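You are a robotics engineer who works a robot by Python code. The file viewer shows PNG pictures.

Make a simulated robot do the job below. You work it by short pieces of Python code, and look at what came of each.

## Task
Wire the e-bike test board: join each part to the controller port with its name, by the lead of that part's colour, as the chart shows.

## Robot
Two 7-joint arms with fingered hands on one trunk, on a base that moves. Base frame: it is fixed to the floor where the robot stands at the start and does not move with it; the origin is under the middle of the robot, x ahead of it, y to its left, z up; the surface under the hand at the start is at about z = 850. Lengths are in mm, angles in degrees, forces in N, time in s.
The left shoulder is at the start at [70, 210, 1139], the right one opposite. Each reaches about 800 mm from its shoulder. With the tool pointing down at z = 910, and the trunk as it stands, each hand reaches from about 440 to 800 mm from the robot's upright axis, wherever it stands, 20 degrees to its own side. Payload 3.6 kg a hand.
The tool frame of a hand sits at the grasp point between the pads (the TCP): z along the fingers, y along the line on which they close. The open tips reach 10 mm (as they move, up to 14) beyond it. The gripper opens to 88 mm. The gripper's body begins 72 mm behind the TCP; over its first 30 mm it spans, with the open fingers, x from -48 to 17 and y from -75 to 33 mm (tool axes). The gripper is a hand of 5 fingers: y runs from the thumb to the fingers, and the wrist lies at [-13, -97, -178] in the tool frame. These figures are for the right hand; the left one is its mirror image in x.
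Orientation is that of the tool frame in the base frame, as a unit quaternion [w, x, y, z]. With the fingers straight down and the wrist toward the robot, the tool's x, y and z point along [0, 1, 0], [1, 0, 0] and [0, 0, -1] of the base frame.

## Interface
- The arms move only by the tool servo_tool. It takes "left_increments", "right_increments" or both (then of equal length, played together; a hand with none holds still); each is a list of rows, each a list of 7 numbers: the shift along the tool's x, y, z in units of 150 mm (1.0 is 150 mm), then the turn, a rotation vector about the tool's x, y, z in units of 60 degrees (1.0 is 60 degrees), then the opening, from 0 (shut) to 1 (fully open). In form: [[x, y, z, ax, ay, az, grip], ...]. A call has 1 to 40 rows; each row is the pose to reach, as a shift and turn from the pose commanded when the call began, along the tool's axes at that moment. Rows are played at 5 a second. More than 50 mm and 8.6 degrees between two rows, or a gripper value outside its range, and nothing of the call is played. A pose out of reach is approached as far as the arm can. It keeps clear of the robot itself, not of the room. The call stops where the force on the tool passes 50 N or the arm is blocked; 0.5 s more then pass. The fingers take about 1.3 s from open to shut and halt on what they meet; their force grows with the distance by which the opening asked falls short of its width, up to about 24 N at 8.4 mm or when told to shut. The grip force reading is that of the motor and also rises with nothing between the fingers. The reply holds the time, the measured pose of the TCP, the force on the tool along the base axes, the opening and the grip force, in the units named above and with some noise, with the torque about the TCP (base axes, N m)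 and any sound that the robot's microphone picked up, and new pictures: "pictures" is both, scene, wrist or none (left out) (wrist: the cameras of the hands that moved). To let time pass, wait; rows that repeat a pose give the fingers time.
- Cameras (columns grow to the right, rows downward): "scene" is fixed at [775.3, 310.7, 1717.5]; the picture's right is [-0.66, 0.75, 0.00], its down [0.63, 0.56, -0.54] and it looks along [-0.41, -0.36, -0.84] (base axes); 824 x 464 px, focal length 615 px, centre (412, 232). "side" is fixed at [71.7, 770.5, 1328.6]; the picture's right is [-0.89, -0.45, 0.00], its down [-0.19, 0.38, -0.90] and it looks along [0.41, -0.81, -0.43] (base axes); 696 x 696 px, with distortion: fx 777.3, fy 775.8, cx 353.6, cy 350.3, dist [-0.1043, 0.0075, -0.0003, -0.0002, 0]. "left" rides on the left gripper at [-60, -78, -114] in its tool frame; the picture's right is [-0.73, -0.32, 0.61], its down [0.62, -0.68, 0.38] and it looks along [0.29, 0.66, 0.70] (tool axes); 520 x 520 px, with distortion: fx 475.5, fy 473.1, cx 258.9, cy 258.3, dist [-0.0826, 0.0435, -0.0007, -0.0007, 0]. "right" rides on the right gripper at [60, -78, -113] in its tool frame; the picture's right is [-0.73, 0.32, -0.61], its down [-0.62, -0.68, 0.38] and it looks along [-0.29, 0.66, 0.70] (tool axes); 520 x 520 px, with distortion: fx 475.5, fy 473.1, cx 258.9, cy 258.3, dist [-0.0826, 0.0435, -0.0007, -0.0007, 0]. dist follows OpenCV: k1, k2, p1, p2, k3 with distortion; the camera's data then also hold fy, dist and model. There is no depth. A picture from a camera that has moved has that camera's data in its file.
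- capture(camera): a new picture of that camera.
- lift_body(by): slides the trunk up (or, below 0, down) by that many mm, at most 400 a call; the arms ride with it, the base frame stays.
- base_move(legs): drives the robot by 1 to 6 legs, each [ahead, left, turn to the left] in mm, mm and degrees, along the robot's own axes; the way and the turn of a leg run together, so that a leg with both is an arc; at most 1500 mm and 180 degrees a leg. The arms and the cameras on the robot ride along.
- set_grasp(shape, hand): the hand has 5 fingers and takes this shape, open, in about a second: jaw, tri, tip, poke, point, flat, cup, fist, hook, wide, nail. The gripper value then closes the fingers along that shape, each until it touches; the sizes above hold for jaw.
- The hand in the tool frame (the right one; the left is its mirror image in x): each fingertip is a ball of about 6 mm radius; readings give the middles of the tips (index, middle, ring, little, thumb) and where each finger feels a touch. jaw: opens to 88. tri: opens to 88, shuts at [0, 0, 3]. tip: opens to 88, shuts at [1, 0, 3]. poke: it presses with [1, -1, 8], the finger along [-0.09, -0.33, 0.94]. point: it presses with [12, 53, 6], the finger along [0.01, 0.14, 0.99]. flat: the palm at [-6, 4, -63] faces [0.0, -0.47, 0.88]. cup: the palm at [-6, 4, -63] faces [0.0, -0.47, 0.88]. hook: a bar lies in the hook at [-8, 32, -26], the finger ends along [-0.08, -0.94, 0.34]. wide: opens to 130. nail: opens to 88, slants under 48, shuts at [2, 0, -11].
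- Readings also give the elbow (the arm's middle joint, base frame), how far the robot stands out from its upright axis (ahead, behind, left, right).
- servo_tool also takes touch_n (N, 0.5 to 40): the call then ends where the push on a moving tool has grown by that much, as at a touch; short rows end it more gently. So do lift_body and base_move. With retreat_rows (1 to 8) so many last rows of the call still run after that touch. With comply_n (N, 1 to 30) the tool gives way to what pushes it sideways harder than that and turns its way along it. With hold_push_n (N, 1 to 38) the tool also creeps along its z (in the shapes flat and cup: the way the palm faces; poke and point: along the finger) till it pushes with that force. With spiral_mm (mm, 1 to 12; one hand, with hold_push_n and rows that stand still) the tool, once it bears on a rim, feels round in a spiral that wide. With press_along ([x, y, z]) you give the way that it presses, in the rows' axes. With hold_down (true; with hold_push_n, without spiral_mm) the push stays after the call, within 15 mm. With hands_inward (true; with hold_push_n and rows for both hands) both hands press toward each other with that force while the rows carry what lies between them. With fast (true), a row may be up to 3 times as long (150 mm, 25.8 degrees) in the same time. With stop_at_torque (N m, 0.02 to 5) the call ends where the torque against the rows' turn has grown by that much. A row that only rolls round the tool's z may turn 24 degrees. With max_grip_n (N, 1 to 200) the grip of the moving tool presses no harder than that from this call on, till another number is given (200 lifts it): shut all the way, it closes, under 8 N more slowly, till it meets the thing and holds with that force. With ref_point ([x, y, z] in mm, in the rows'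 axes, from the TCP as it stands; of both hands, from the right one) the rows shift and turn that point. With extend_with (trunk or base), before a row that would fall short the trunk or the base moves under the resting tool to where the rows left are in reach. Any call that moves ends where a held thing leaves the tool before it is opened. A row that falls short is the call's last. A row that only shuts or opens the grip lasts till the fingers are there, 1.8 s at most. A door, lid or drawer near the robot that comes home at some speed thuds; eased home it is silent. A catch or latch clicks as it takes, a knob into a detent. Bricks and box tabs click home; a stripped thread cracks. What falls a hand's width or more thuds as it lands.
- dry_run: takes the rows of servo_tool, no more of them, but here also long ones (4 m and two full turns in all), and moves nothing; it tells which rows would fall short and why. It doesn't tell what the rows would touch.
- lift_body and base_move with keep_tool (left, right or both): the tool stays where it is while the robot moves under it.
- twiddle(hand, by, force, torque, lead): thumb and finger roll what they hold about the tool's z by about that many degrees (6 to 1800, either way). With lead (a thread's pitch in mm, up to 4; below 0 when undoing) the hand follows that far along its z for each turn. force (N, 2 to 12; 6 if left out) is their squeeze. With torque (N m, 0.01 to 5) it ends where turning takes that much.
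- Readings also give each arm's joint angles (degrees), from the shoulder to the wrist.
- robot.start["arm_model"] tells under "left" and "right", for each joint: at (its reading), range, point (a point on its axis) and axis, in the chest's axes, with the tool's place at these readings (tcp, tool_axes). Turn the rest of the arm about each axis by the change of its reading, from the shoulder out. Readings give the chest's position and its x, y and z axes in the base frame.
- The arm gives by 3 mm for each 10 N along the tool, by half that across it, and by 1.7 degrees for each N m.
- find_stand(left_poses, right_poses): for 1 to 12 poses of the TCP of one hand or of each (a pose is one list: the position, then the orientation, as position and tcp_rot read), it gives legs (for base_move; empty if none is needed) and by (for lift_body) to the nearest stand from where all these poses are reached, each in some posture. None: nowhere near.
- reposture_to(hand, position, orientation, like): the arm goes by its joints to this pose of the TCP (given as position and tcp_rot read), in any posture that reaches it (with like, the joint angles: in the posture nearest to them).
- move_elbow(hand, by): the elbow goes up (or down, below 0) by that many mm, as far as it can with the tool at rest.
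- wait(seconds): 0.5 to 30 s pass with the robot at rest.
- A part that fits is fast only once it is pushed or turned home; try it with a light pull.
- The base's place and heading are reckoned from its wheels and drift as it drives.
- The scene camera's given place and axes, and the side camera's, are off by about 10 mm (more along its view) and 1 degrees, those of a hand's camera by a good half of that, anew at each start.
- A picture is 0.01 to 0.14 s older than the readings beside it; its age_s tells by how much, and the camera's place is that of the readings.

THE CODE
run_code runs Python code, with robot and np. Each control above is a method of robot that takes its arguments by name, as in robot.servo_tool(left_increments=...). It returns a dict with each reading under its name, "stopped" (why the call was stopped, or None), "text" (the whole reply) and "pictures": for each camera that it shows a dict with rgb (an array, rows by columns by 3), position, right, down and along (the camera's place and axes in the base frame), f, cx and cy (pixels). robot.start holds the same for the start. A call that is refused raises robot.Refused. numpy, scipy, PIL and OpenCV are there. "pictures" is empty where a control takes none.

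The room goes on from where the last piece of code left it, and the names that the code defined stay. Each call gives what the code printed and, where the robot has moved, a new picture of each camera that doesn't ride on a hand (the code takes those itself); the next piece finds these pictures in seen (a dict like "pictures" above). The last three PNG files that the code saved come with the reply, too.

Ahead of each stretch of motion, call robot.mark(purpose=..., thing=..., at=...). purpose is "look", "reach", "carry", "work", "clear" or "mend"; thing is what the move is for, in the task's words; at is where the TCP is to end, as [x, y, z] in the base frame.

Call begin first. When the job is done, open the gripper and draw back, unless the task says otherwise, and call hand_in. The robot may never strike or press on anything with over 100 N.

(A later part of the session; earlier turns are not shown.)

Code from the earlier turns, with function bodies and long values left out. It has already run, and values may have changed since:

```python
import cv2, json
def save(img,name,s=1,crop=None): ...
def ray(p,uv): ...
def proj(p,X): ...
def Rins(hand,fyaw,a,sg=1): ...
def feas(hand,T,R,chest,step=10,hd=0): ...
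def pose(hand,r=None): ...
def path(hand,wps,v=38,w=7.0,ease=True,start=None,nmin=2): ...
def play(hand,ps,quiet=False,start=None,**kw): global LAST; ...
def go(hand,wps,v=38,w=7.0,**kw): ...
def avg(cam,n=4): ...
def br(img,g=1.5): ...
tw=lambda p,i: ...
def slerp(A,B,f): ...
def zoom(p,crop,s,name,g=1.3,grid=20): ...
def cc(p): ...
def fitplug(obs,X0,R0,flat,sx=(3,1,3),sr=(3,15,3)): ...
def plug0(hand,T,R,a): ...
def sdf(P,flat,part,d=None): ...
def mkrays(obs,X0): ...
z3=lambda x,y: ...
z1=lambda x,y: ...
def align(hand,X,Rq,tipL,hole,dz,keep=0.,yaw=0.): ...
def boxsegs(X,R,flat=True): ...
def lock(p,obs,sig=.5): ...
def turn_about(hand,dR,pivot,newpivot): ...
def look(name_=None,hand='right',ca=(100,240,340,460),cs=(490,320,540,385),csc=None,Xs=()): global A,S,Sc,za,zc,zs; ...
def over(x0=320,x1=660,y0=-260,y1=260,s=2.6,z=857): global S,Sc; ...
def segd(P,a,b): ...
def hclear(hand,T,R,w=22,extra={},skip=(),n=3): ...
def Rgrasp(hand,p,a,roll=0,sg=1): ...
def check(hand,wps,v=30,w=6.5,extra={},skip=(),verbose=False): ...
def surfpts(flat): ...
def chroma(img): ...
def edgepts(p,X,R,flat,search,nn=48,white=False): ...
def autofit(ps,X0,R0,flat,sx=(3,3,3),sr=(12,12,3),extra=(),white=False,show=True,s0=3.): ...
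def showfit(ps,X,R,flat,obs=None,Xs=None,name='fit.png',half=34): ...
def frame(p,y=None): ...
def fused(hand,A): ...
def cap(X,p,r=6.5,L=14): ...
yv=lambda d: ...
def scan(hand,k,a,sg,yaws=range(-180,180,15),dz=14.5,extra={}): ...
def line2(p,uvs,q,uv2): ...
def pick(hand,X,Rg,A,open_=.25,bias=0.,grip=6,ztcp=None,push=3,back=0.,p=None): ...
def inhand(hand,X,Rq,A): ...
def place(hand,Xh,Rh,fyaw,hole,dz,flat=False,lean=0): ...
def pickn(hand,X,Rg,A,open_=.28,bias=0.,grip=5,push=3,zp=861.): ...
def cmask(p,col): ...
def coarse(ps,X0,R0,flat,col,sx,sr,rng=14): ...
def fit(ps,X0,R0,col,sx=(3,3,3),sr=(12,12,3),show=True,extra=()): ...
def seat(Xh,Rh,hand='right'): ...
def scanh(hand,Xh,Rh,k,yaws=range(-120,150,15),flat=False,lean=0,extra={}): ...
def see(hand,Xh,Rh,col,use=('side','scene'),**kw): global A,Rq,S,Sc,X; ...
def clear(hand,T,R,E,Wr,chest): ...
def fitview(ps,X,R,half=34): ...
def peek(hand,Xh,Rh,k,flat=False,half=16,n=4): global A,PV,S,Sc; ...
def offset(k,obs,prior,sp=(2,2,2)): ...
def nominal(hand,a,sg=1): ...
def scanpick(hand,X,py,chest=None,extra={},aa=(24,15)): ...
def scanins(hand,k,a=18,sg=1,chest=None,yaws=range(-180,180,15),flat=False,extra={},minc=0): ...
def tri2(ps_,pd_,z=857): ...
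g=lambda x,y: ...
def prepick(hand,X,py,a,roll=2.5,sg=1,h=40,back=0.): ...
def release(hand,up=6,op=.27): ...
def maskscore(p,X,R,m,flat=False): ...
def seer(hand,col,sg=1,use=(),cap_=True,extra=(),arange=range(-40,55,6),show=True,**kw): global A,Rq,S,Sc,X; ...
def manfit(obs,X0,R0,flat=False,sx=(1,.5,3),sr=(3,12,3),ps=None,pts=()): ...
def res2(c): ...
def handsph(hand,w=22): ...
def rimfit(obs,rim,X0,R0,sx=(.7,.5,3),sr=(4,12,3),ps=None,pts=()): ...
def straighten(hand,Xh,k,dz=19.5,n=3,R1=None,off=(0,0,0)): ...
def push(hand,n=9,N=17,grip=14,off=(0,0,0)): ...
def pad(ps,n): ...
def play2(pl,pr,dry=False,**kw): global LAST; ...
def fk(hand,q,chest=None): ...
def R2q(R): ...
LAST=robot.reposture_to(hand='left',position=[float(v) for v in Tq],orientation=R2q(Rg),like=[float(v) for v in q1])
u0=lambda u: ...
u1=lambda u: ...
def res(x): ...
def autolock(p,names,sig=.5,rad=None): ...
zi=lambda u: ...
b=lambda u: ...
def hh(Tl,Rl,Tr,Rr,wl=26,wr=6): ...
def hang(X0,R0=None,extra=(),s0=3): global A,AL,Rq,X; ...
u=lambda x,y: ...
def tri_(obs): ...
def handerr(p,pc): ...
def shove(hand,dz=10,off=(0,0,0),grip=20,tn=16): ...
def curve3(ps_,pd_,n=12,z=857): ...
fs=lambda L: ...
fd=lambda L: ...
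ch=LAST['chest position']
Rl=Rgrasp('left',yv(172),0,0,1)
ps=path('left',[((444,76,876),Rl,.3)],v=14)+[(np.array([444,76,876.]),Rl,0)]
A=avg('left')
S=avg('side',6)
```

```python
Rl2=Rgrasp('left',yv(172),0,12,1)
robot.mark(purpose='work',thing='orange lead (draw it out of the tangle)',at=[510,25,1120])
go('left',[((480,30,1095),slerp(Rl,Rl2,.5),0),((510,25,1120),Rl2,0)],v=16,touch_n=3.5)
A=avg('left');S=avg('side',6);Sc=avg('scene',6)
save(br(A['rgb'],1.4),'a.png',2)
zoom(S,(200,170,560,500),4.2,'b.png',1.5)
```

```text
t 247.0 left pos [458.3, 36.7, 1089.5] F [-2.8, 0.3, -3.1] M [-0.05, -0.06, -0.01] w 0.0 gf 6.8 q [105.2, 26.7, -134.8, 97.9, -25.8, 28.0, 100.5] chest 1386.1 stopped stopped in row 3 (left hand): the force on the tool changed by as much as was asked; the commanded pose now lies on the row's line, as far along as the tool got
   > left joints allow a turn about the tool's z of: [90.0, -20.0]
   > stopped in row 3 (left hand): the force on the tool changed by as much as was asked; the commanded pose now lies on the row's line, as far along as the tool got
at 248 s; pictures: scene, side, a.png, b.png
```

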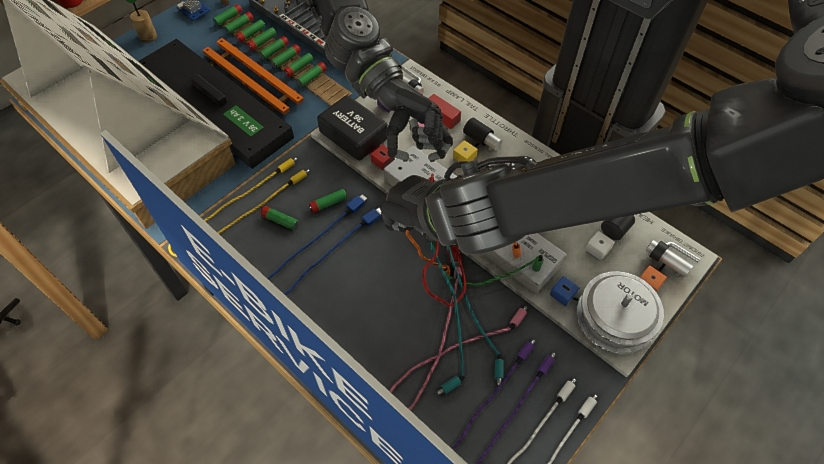

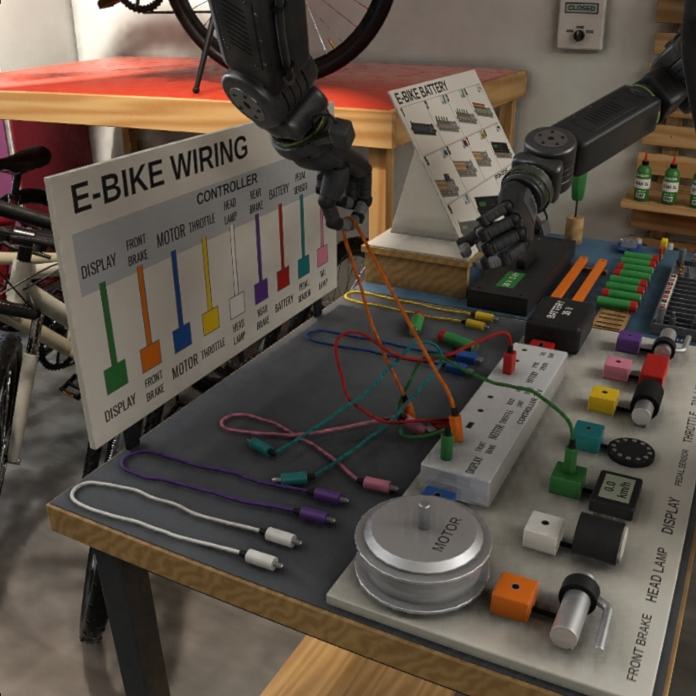

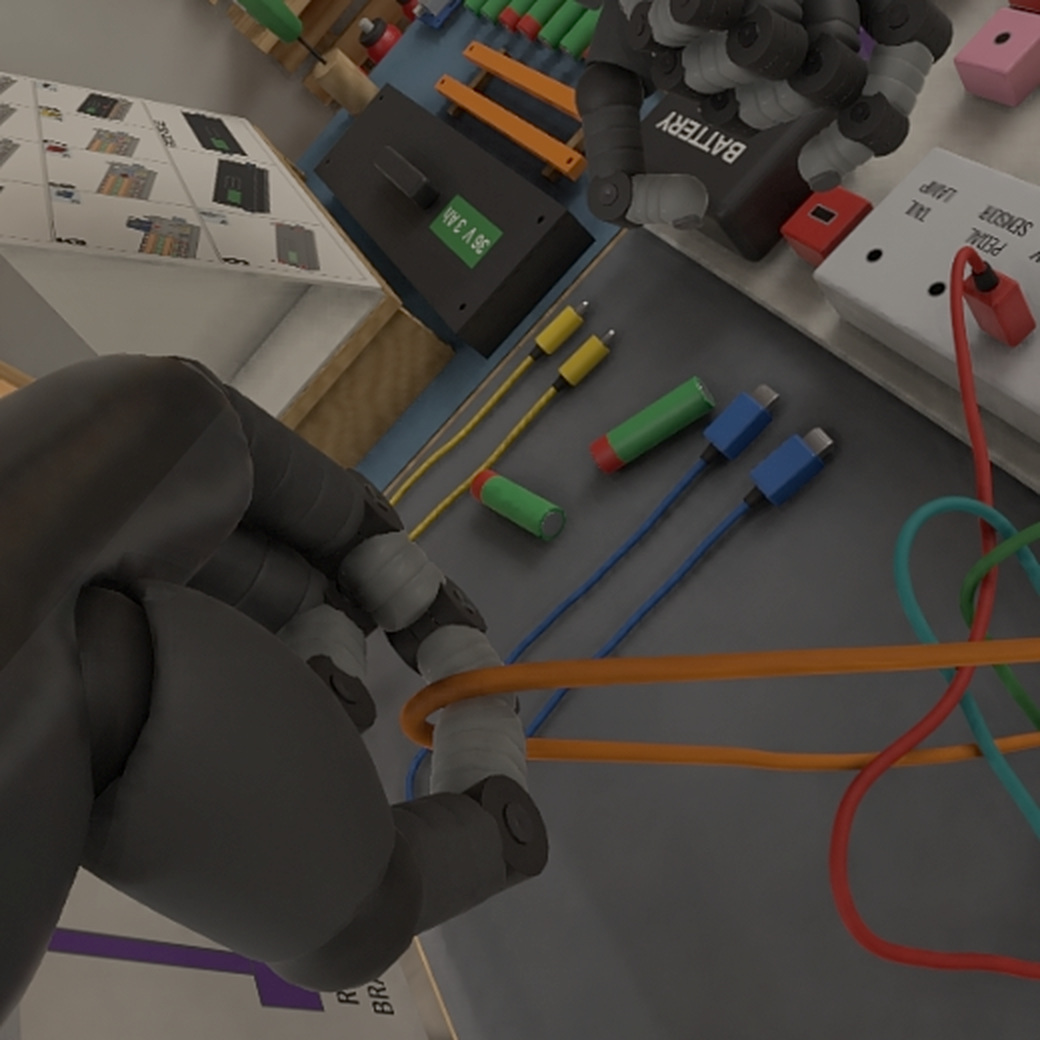

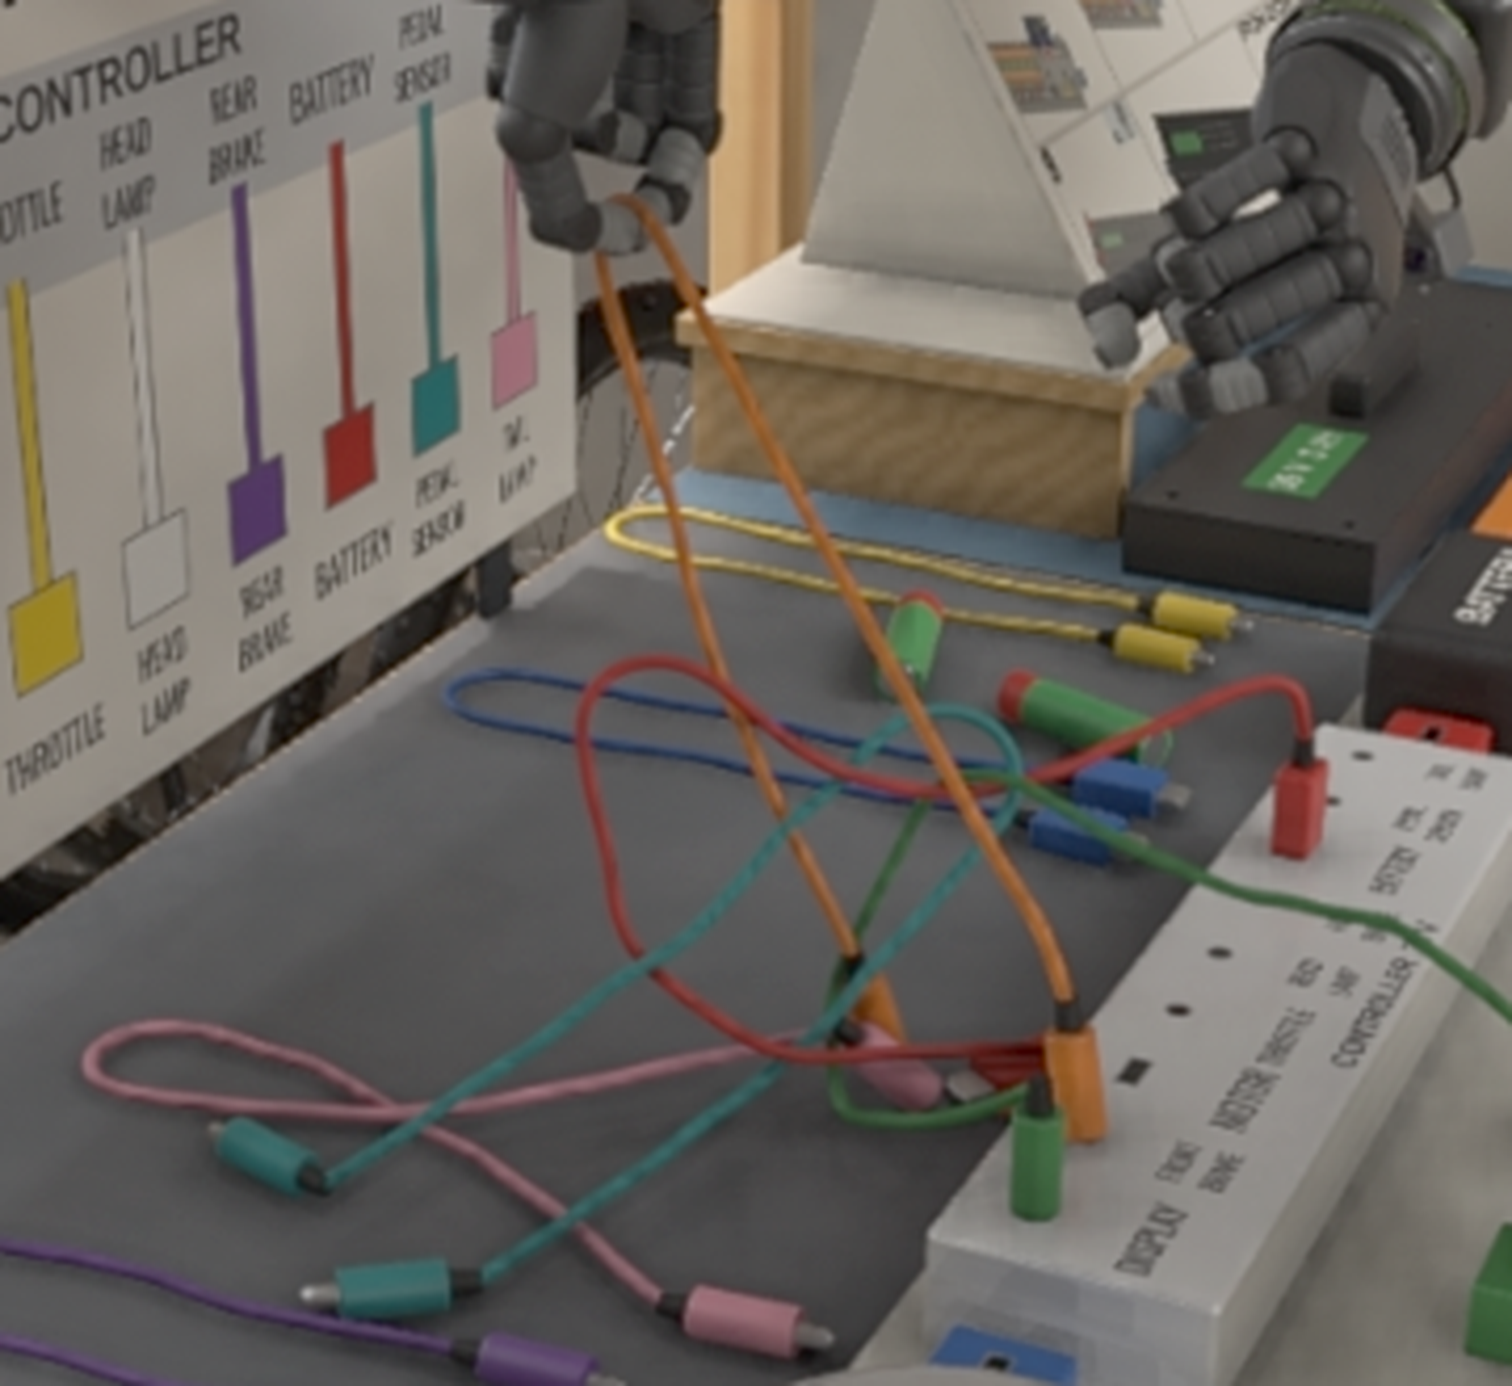

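```python
for sg,aa in((1,(15,25,33)),(-1,(20,35,45))):
    for a in aa: scanins('left','p_orange',a,sg,minc=2)
for a in(20,30): scanins('right','p_orange',a,1,yaws=range(0,100,8),minc=0)
zs=zoom(Sc,(380,190,540,350),8,'a.png',1.5)
B=avg('right'); save(br(B['rgb'],1.4),'c.png',2)
```

```text
left p_orange sg 1 a 15 15:m8 c2 fb | 30:m17 c3 fb | 45:m15 c3 fb | 60:m5 c2 fb
left p_orange sg 1 a 25 -75:m14 c3 motor | -60:m20 c3 fb | -45:m25 c3 fb | -30:m30 c4 fb | -15:m30 c6 fb | 0:m24 c7 fb | 15:m19 c8 fb | 30:m20 c6 fb | 45:m15 c5 fb | 60:m12 c3 fb | 75:m12 c3 fb | 90:m14 c2 hl
left p_orange sg 1 a 33 -75:m19 c3 motor | -60:m27 c5 fb | -45:m33 c5 fb | -30:m38 c6 fb | -15:m35 c9 fb | 0:m31 c11 fb | 15:m22 c11 fb | 30:m21 c8 fb | 45:m13 c5 fb | 60:m15 c4 fb | 75:m12 c4 fb | 90:m12 c4 fb
left p_orange sg -1 a 20 
left p_orange sg -1 a 35 -90:m35 c3 fb | -75:m27 c3 fb
left p_orange sg -1 a 45 -90:m34 c4 fb | -75:m31 c4 fb
right p_orange sg 1 a 20 16:m5 c3 fb | 24:m5 c2 hl
right p_orange sg 1 a 30 0:m0 c9 fb | 8:m5 c8 fb | 16:m12 c8 fb | 24:m15 c6 hl | 32:m17 c5 fb | 40:m19 c5 fb | 48:m19 c5 fb | 64:m18 c4 fb | 72:m16 c0 ctl
at 251 s; pictures: a.png, c.png
```

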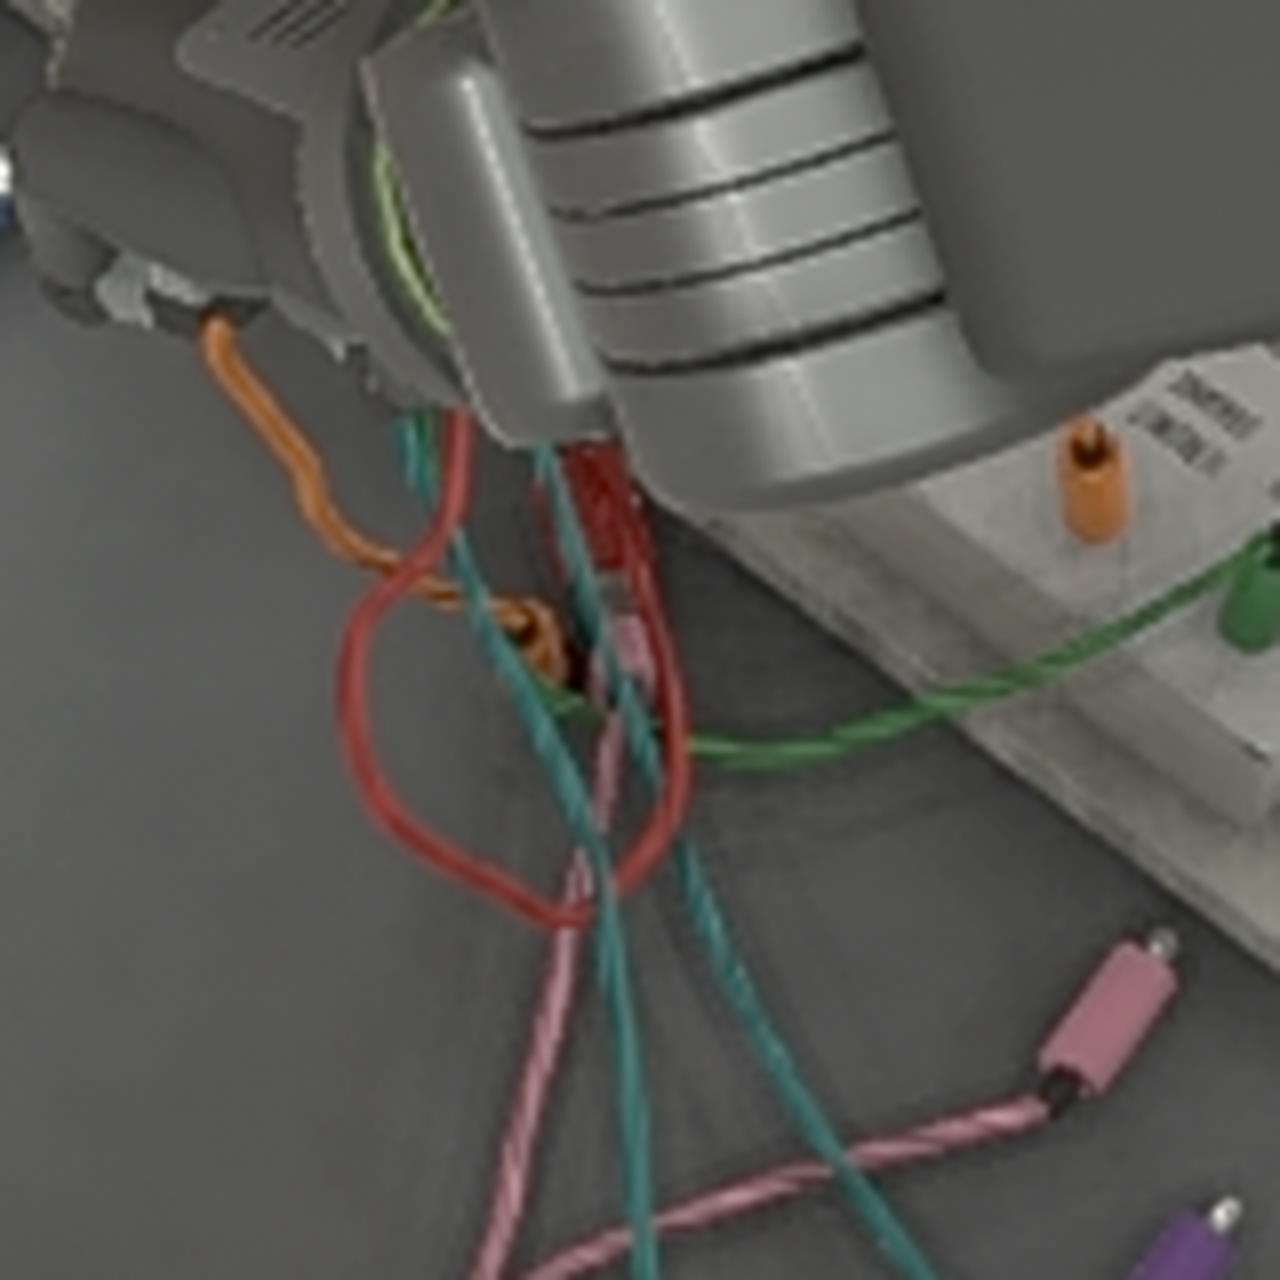

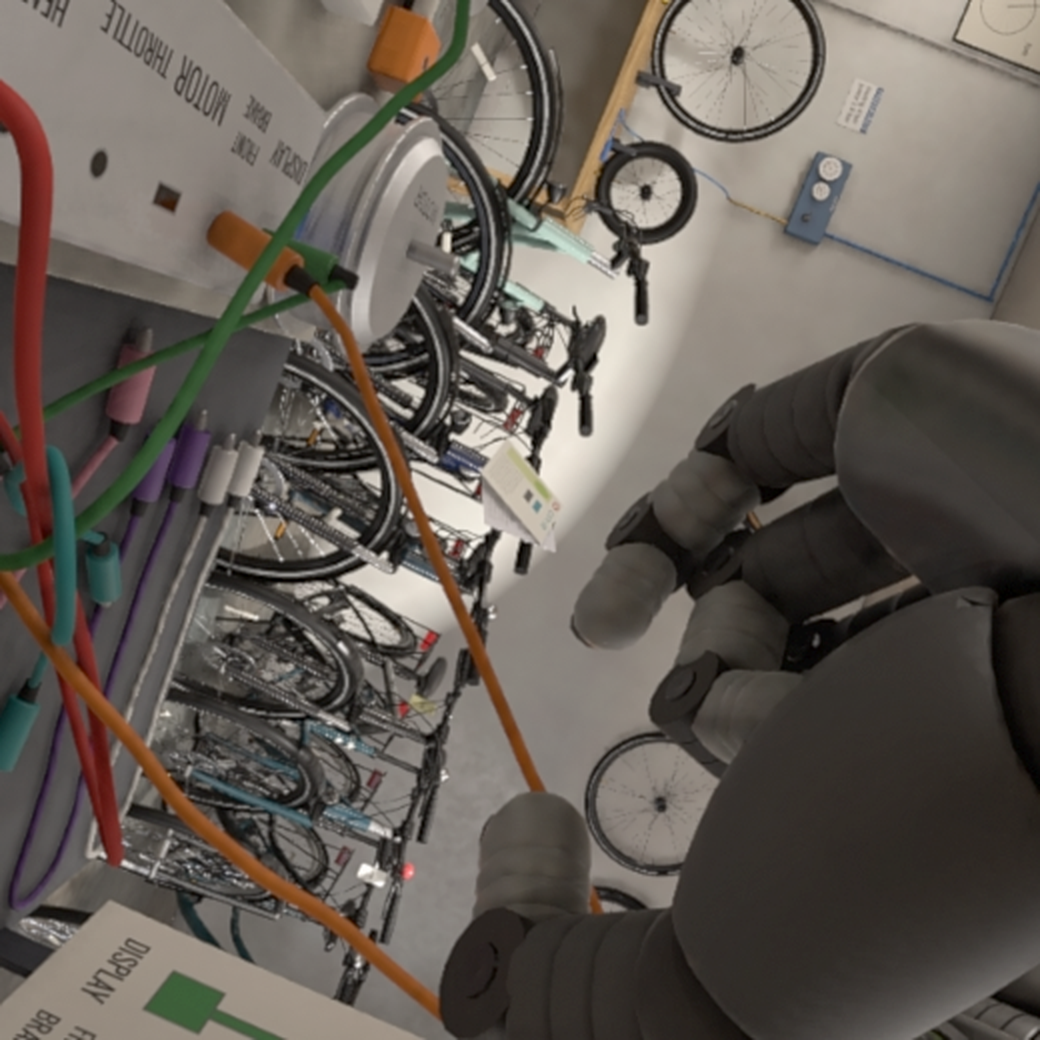

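```python
def tri_curve(p1,uv1,p2,uv2,n=10):
    """polylines (pixels) of one strand in two pictures -> 3D points along the first"""
    def dens(P,m):
        P=np.array(P,float); s=np.r_[0,np.cumsum(np.linalg.norm(np.diff(P,axis=0),axis=1))]; t=np.linspace(0,s[-1],m); return np.c_[np.interp(t,s,P[:,0]),np.interp(t,s,P[:,1])]
    q1,q2=cc(p1),cc(p2); r2=[ray(q2,u) for u in dens(uv2,300)]; o2=r2[0][0]; d2=np.array([r[1] for r in r2]); out=[]
    for u in dens(uv1,n):
        o1,d1=ray(q1,u); N=np.cross(d1,d2); E=np.abs(N@(o2-o1))/np.linalg.norm(N,axis=1); j=E.argmin()
        t=np.linalg.lstsq(np.c_[d1,-d2[j]],o2-o1,rcond=None)[0]; out.append(np.r_[(o1+d1*t[0]+o2+d2[j]*t[1])/2,E[j]])
    return np.array(out)
zd=lambda x,y:(200+(x+.5)/4.2-.5,170+(y+.5)/4.2-.5)
C=tri_curve(B,np.array([(0,578),(60,655),(130,740),(190,820),(270,880),(350,930),(435,1000)])/2,S,[zd(*u) for u in [(600,260),(635,380),(675,505),(695,610),(745,740),(800,855),(852,955)]])
print(C.round(1))
C2=tri_curve(Sc,[zs(*u) for u in[(213,330),(255,410),(305,480),(330,535),(390,575),(460,600),(515,615)]],S,[zd(*u) for u in [(600,260),(635,380),(675,505),(695,610),(745,740),(800,855),(852,955)]])
print(C2.round(1))
```

```text
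[[ 400.9   28.   905.8    0.2]
 [ 409.6   28.   920.7    0.2]
 [ 418.    27.8  935.7    0.3]
 [ 426.3   27.5  951.1    0.3]
 [ 434.2   25.6  966.1    0.2]
 [ 441.    25.5  981.7    0.1]
 [ 445.2   25.5  998.2    0. ]
 [ 448.4   26.  1015.1    0.3]
 [ 453.4   27.  1031.4    0. ]
 [ 459.    27.3 1047.8    0.1]]
[[ 470.4   26.6 1083.4    1.1]
 [ 465.4   26.9 1066.4    0. ]
 [ 458.9   26.2 1045.3    0. ]
 [ 451.4   26.  1023.8    0.1]
 [ 445.6   26.8 1003.8    0.1]
 [ 440.7   28.3  985.5    0. ]
 [ 431.2   30.   966.2    0. ]
 [ 422.6   33.6  952.4    0.1]
 [ 411.4   35.9  935.     0. ]
 [ 400.9   39.2  920.8    0. ]]
at 251 s; pictures: none, as the robot has not moved
```

```python
Rw=Rins('right',65,27,1); Pc=np.array([442.,26.5,993]); Tg=Pc-Rw@np.array([2,-1,-12.5]); f=yv(65)
wr=[(Tg-f*60+[0,0,12],Rw,.3),(Tg,Rw,.3)]
check('right',wr,22,6)
Tl,Rl=pose('left'); pl=path('left',[(Tl+[-4,1,-4],Rl,0)],v=2); pr=path('right',wr,22,6)
print([hh(a[0],a[1],b[0],b[1],2,26) for a,b in zip(pad(pl,len(pr)),pr)])
robot.mark(purpose='reach',thing='orange lead',at=list(Tg.round()))
play2(pl,pr)
B=avg('right');S=avg('side',4)
im=br(B['rgb'],1.4).copy(); cv2.drawMarker(im,tuple(int(t) for t in proj(cc(B),B['T']+B['R']@[2,-1,-12.5])),(0,255,255),cv2.MARKER_CROSS,9,1); save(im,'a.png',2)
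im=br(S['rgb'],1.5).copy(); cv2.drawMarker(im,tuple(int(round(t)) for t in proj(cc(S),B['T']+B['R']@[2,-1,-12.5])),(0,255,255),cv2.MARKER_CROSS,3,1); save(im,'b.png',6,(300,200,500,450))
```

```text
margin [26, 33, 40, 41, 37, 36, 36, 35, 35]
clear [((94.1, 'cord_c_red'), 2), ((95.2, 'cord_c_red'), 1), ((96.2, 'cord_c_red'), 3), ((99.1, 'cord_c_red'), 0)]
9 every row is in reach
[np.float64(115.5), np.float64(101.4), np.float64(87.6), np.float64(75.1), np.float64(64.9), np.float64(55.8), np.float64(50.1), np.float64(45.6), np.float64(42.7)]
t 253.3 left pos [454.8, 36.4, 1084.2] F [-0.6, 0.1, -0.8] M [-0.03, 0.01, -0.03] w 0.0 gf 6.7 q [104.7, 27.4, -134.7, 98.9, -25.9, 27.2, 100.1] chest 1384.0 stopped None
   > left joints allow a turn about the tool's z of: [100.0, -20.0]
   > right joints allow a turn about the tool's z of: [200.0, -220.0]
t 253.3 right pos [446.0, 38.3, 987.8] F [0.3, -0.2, -0.2] M [-0.02, 0.01, 0.01] w 26.2 gf 0.0 q [40.7, 28.1, -70.6, 77.8, 123.6, -54.4, -166.7] chest 1384.0 stopped None
   > left joints allow a turn about the tool's z of: [100.0, -20.0]
   > right joints allow a turn about the tool's z of: [200.0, -220.0]
at 253 s; pictures: scene, side, a.png, b.png
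```

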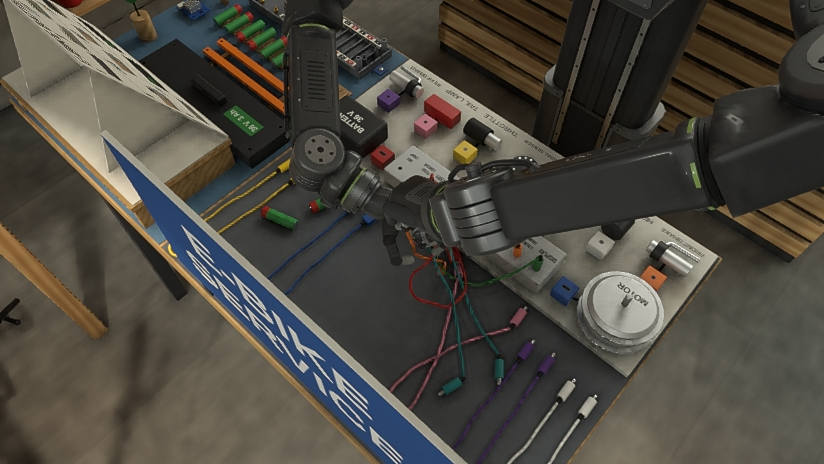

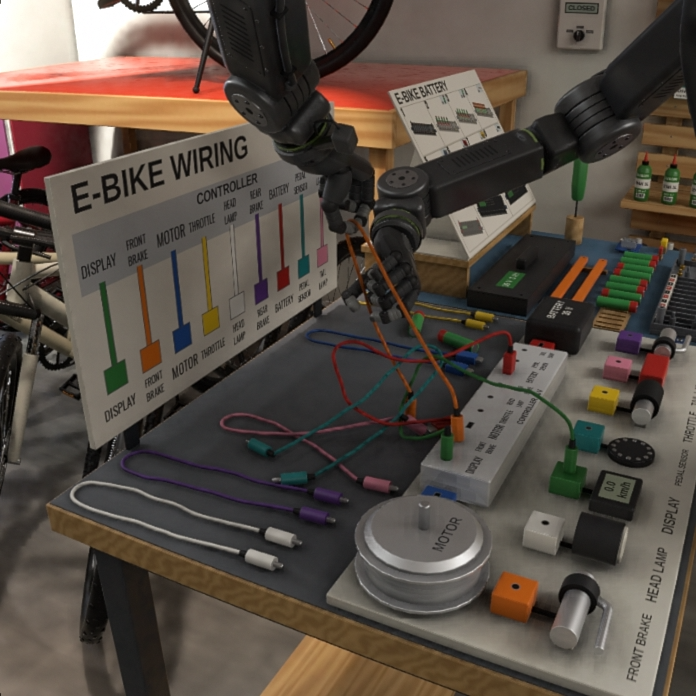

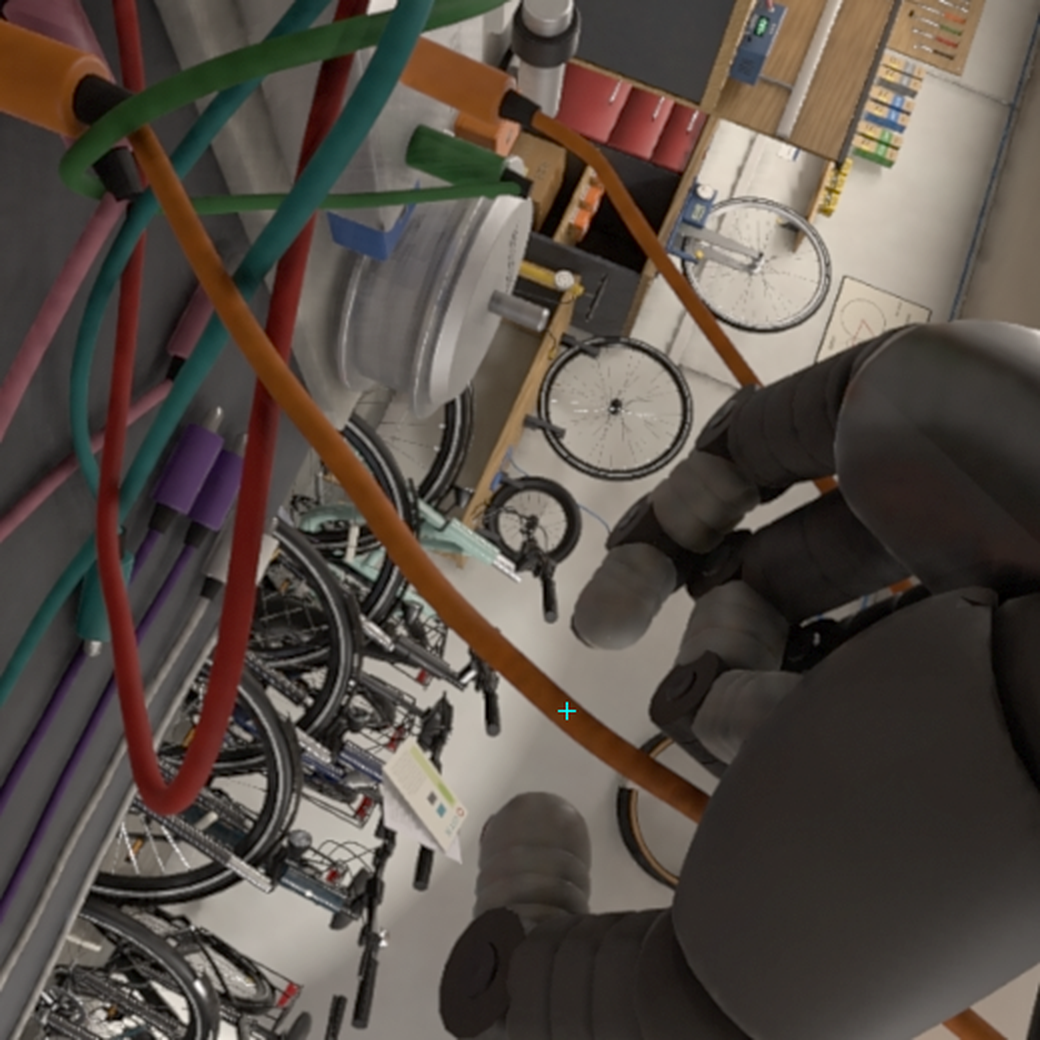

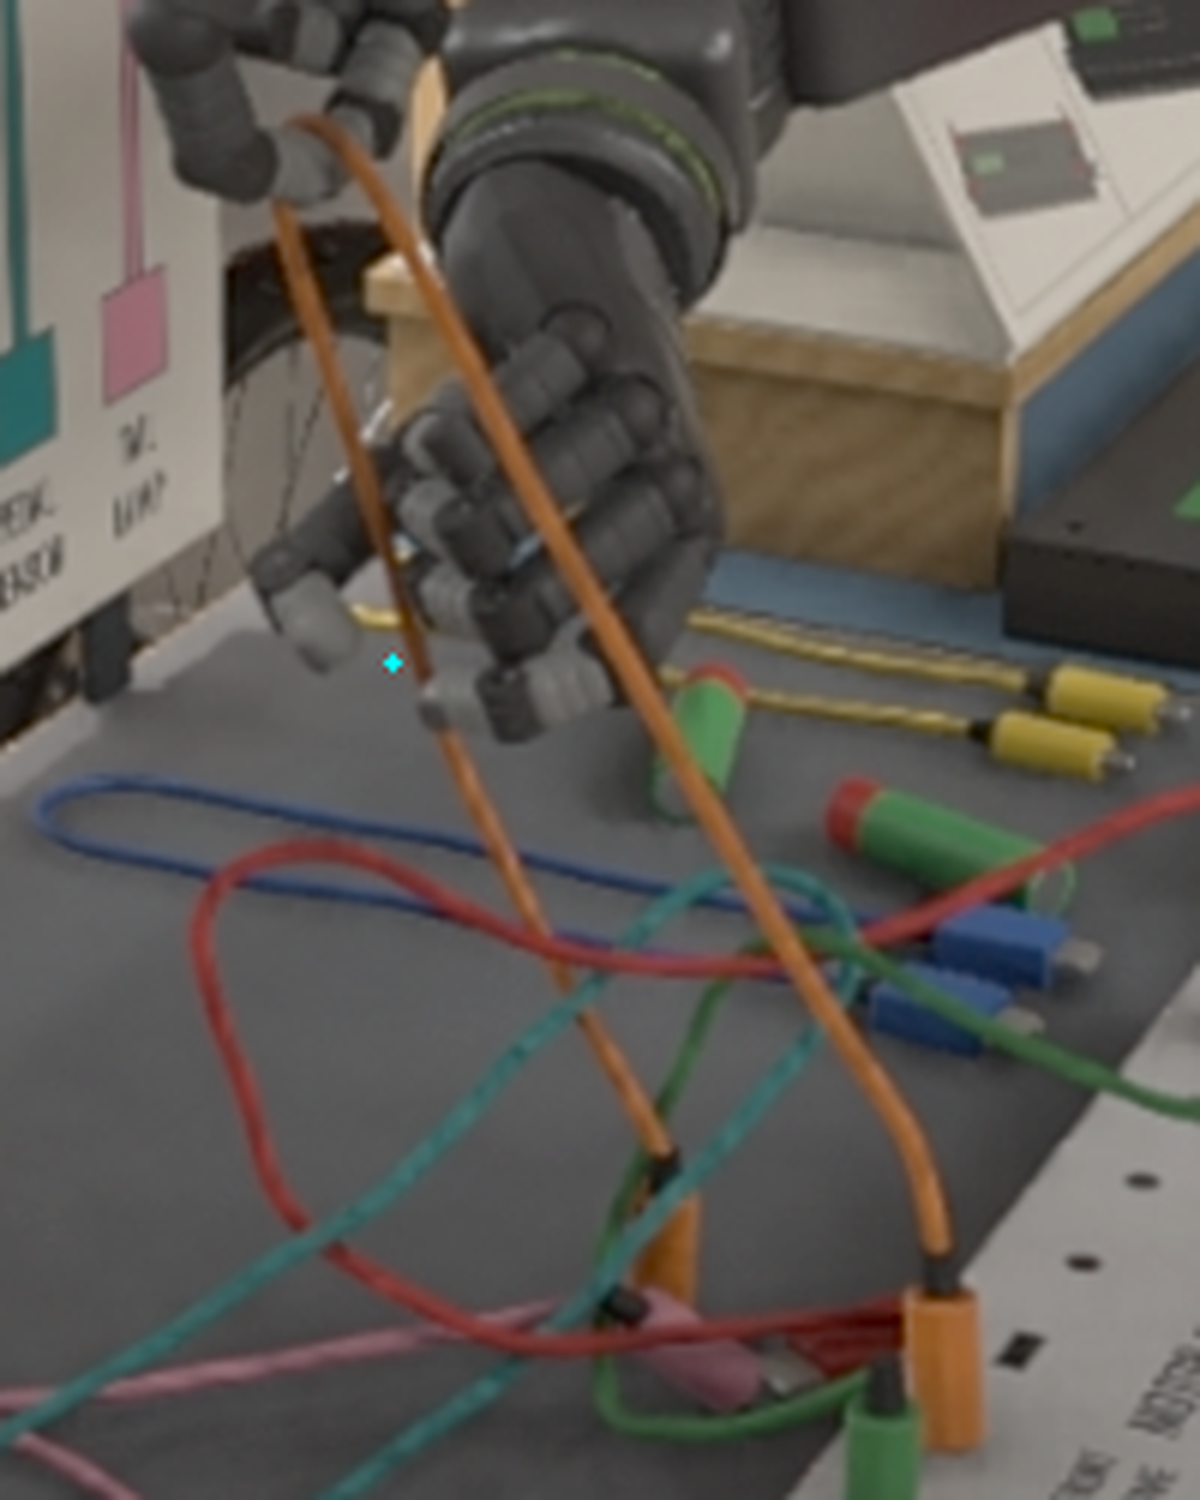

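```python
T,R=pose('right'); T1=T+R@[0,3,2.5]
play('right',[(T1,R,.2),(T1,R,0)],max_grip_n=8)
print(LAST['right_fingertips'])
Tl,Rl=pose('left')
robot.mark(purpose='clear',thing='orange lead',at=[420,170,1130])
wl=[(Tl+[-4,2,-3],Rl,.45),(Tl+[-6,6,6],Rl,.65),(Tl+[-10,40,45],Rl,.65),((420,170,1130),Rl,.4)]
if check('left',wl,30): go('left',wl,30)
B=avg('right');S=avg('side',4)
save(br(B['rgb'],1.4),'a.png',2); zoom(S,(300,200,520,470),5.5,'b.png',1.5)
```

```text
t 256.4 right pos [444.9, 39.6, 988.0] F [-0.5, -0.2, 0.6] M [-0.01, 0.01, -0.01] w 0.0 gf 8.1 q [40.7, 27.5, -70.6, 77.3, 123.5, -54.9, -166.9] chest 1384.0 stopped None
   > right joints allow a turn about the tool's z of: [200.0, -220.0]
[[5.1, 2.7, -11.3], [-7.3, -2.6, -48.2], [-20.0, -5.8, -52.9], [-30.5, -5.3, -58.0], [1.2, -6.1, -11.8]]
margin [39, 39, 39, 38, 36, 34, 33, 31, 29, 28]
clear [((131.1, 'chart'), 0), ((132.5, 'chart'), 1), ((134.5, 'chart'), 2), ((138.4, 'chart'), 3)]
10 every row is in reach
t 259.5 left pos [418.3, 171.6, 1128.6] F [-0.5, 0.9, -0.9] M [0.02, -0.03, -0.01] w 35.2 gf 0.0 q [107.1, 58.5, -126.3, 111.0, -46.9, 46.0, 106.6] chest 1381.5 stopped None
   > left joints allow a turn about the tool's z of: [300.0, -30.0]
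at 260 s; pictures: scene, side, a.png, b.png
```

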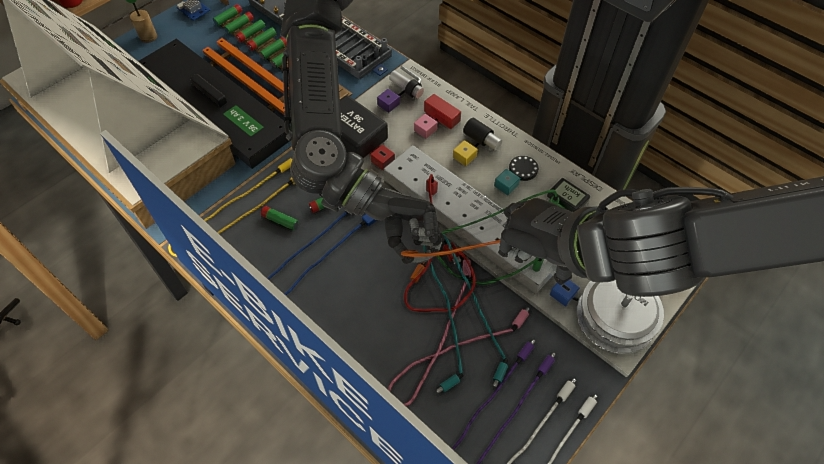

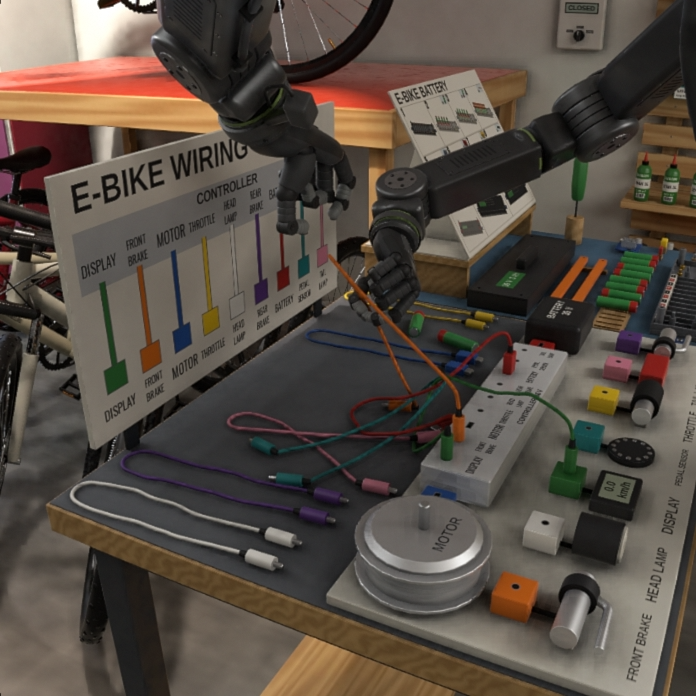

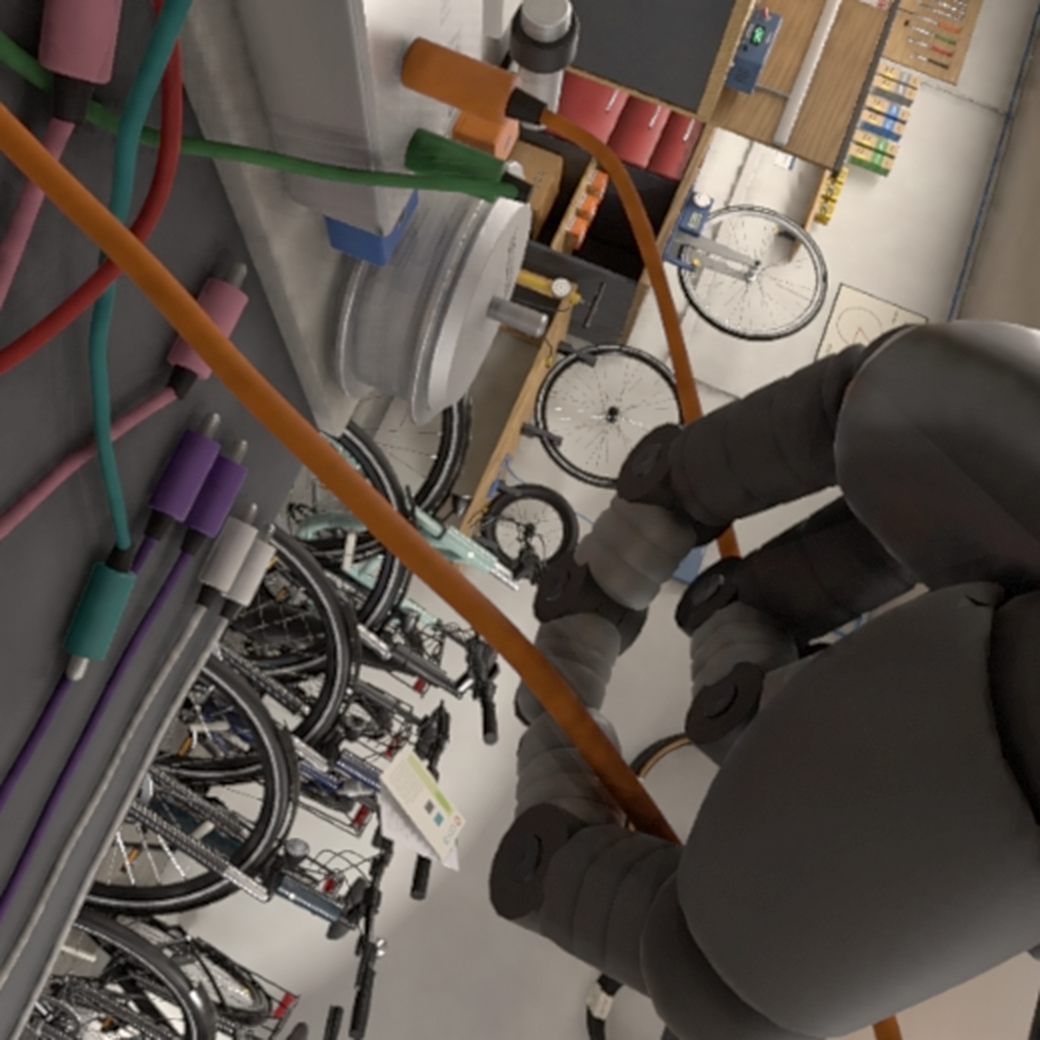

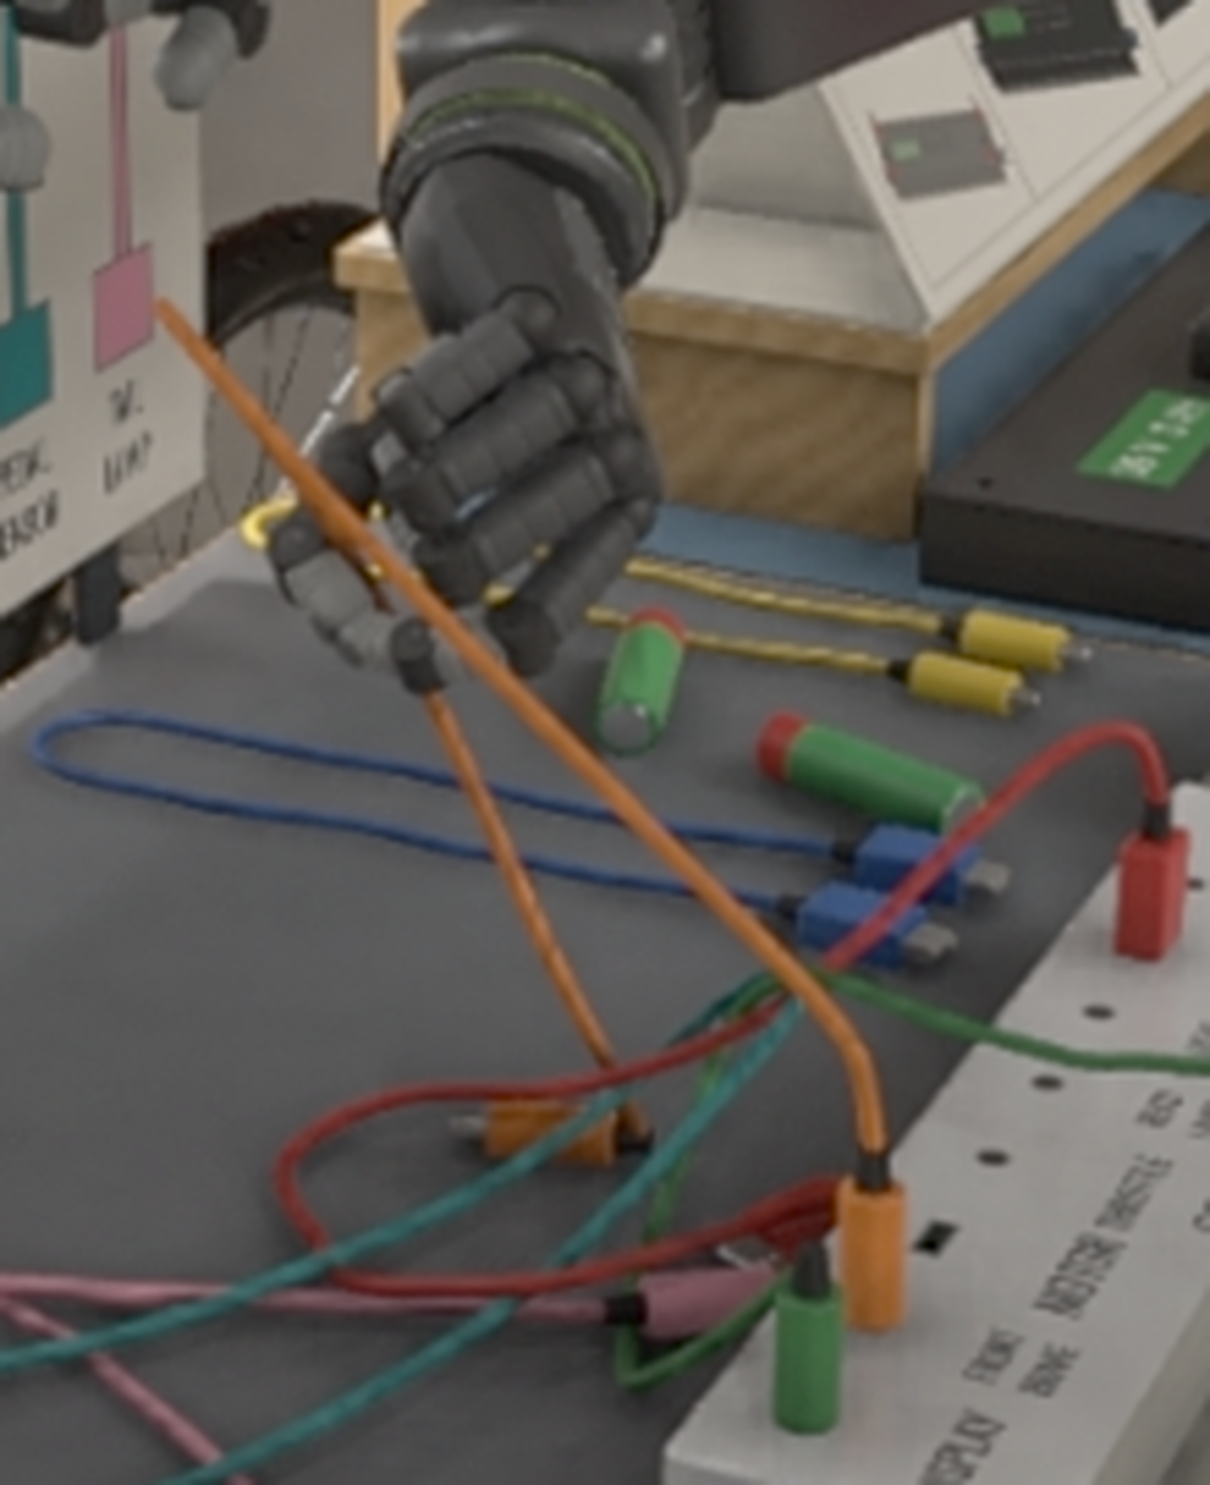

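```python
ch=LAST['chest position']
for a in(45,60,75):
    print(a,[(y,int(feas('right',np.array([177,278,1075.]),Rins('right',y,a,1),ch,12)[0]),int(feas('right',np.array([445,30,1100.]),Rins('right',y,a,1),ch,12)[0])) for y in(30,50,70,90,110,130)])
print(robot.start['arm_model']['right']['range'])
over(330,600,-120,230,4)
```

```text
45 [(30, -23, 28), (50, -6, 39), (70, 17, 32), (90, 13, 14), (110, 6, -6), (130, -5, -99)]
60 [(30, -18, 34), (50, 11, 37), (70, 10, 26), (90, 5, 12), (110, -1, -2), (130, -11, -14)]
75 [(30, 7, 37), (50, 6, 27), (70, 2, 17), (90, -3, 7), (110, -10, -2), (130, -99, -9)]
[[-66.0, 170.0], [-23.0, 147.0], [-147.0, 147.0], [2.0, 144.0], [-164.0, 164.0], [-81.0, 81.0], [-172.0, 172.0]]
at 260 s; pictures: s.png, sd.png
```

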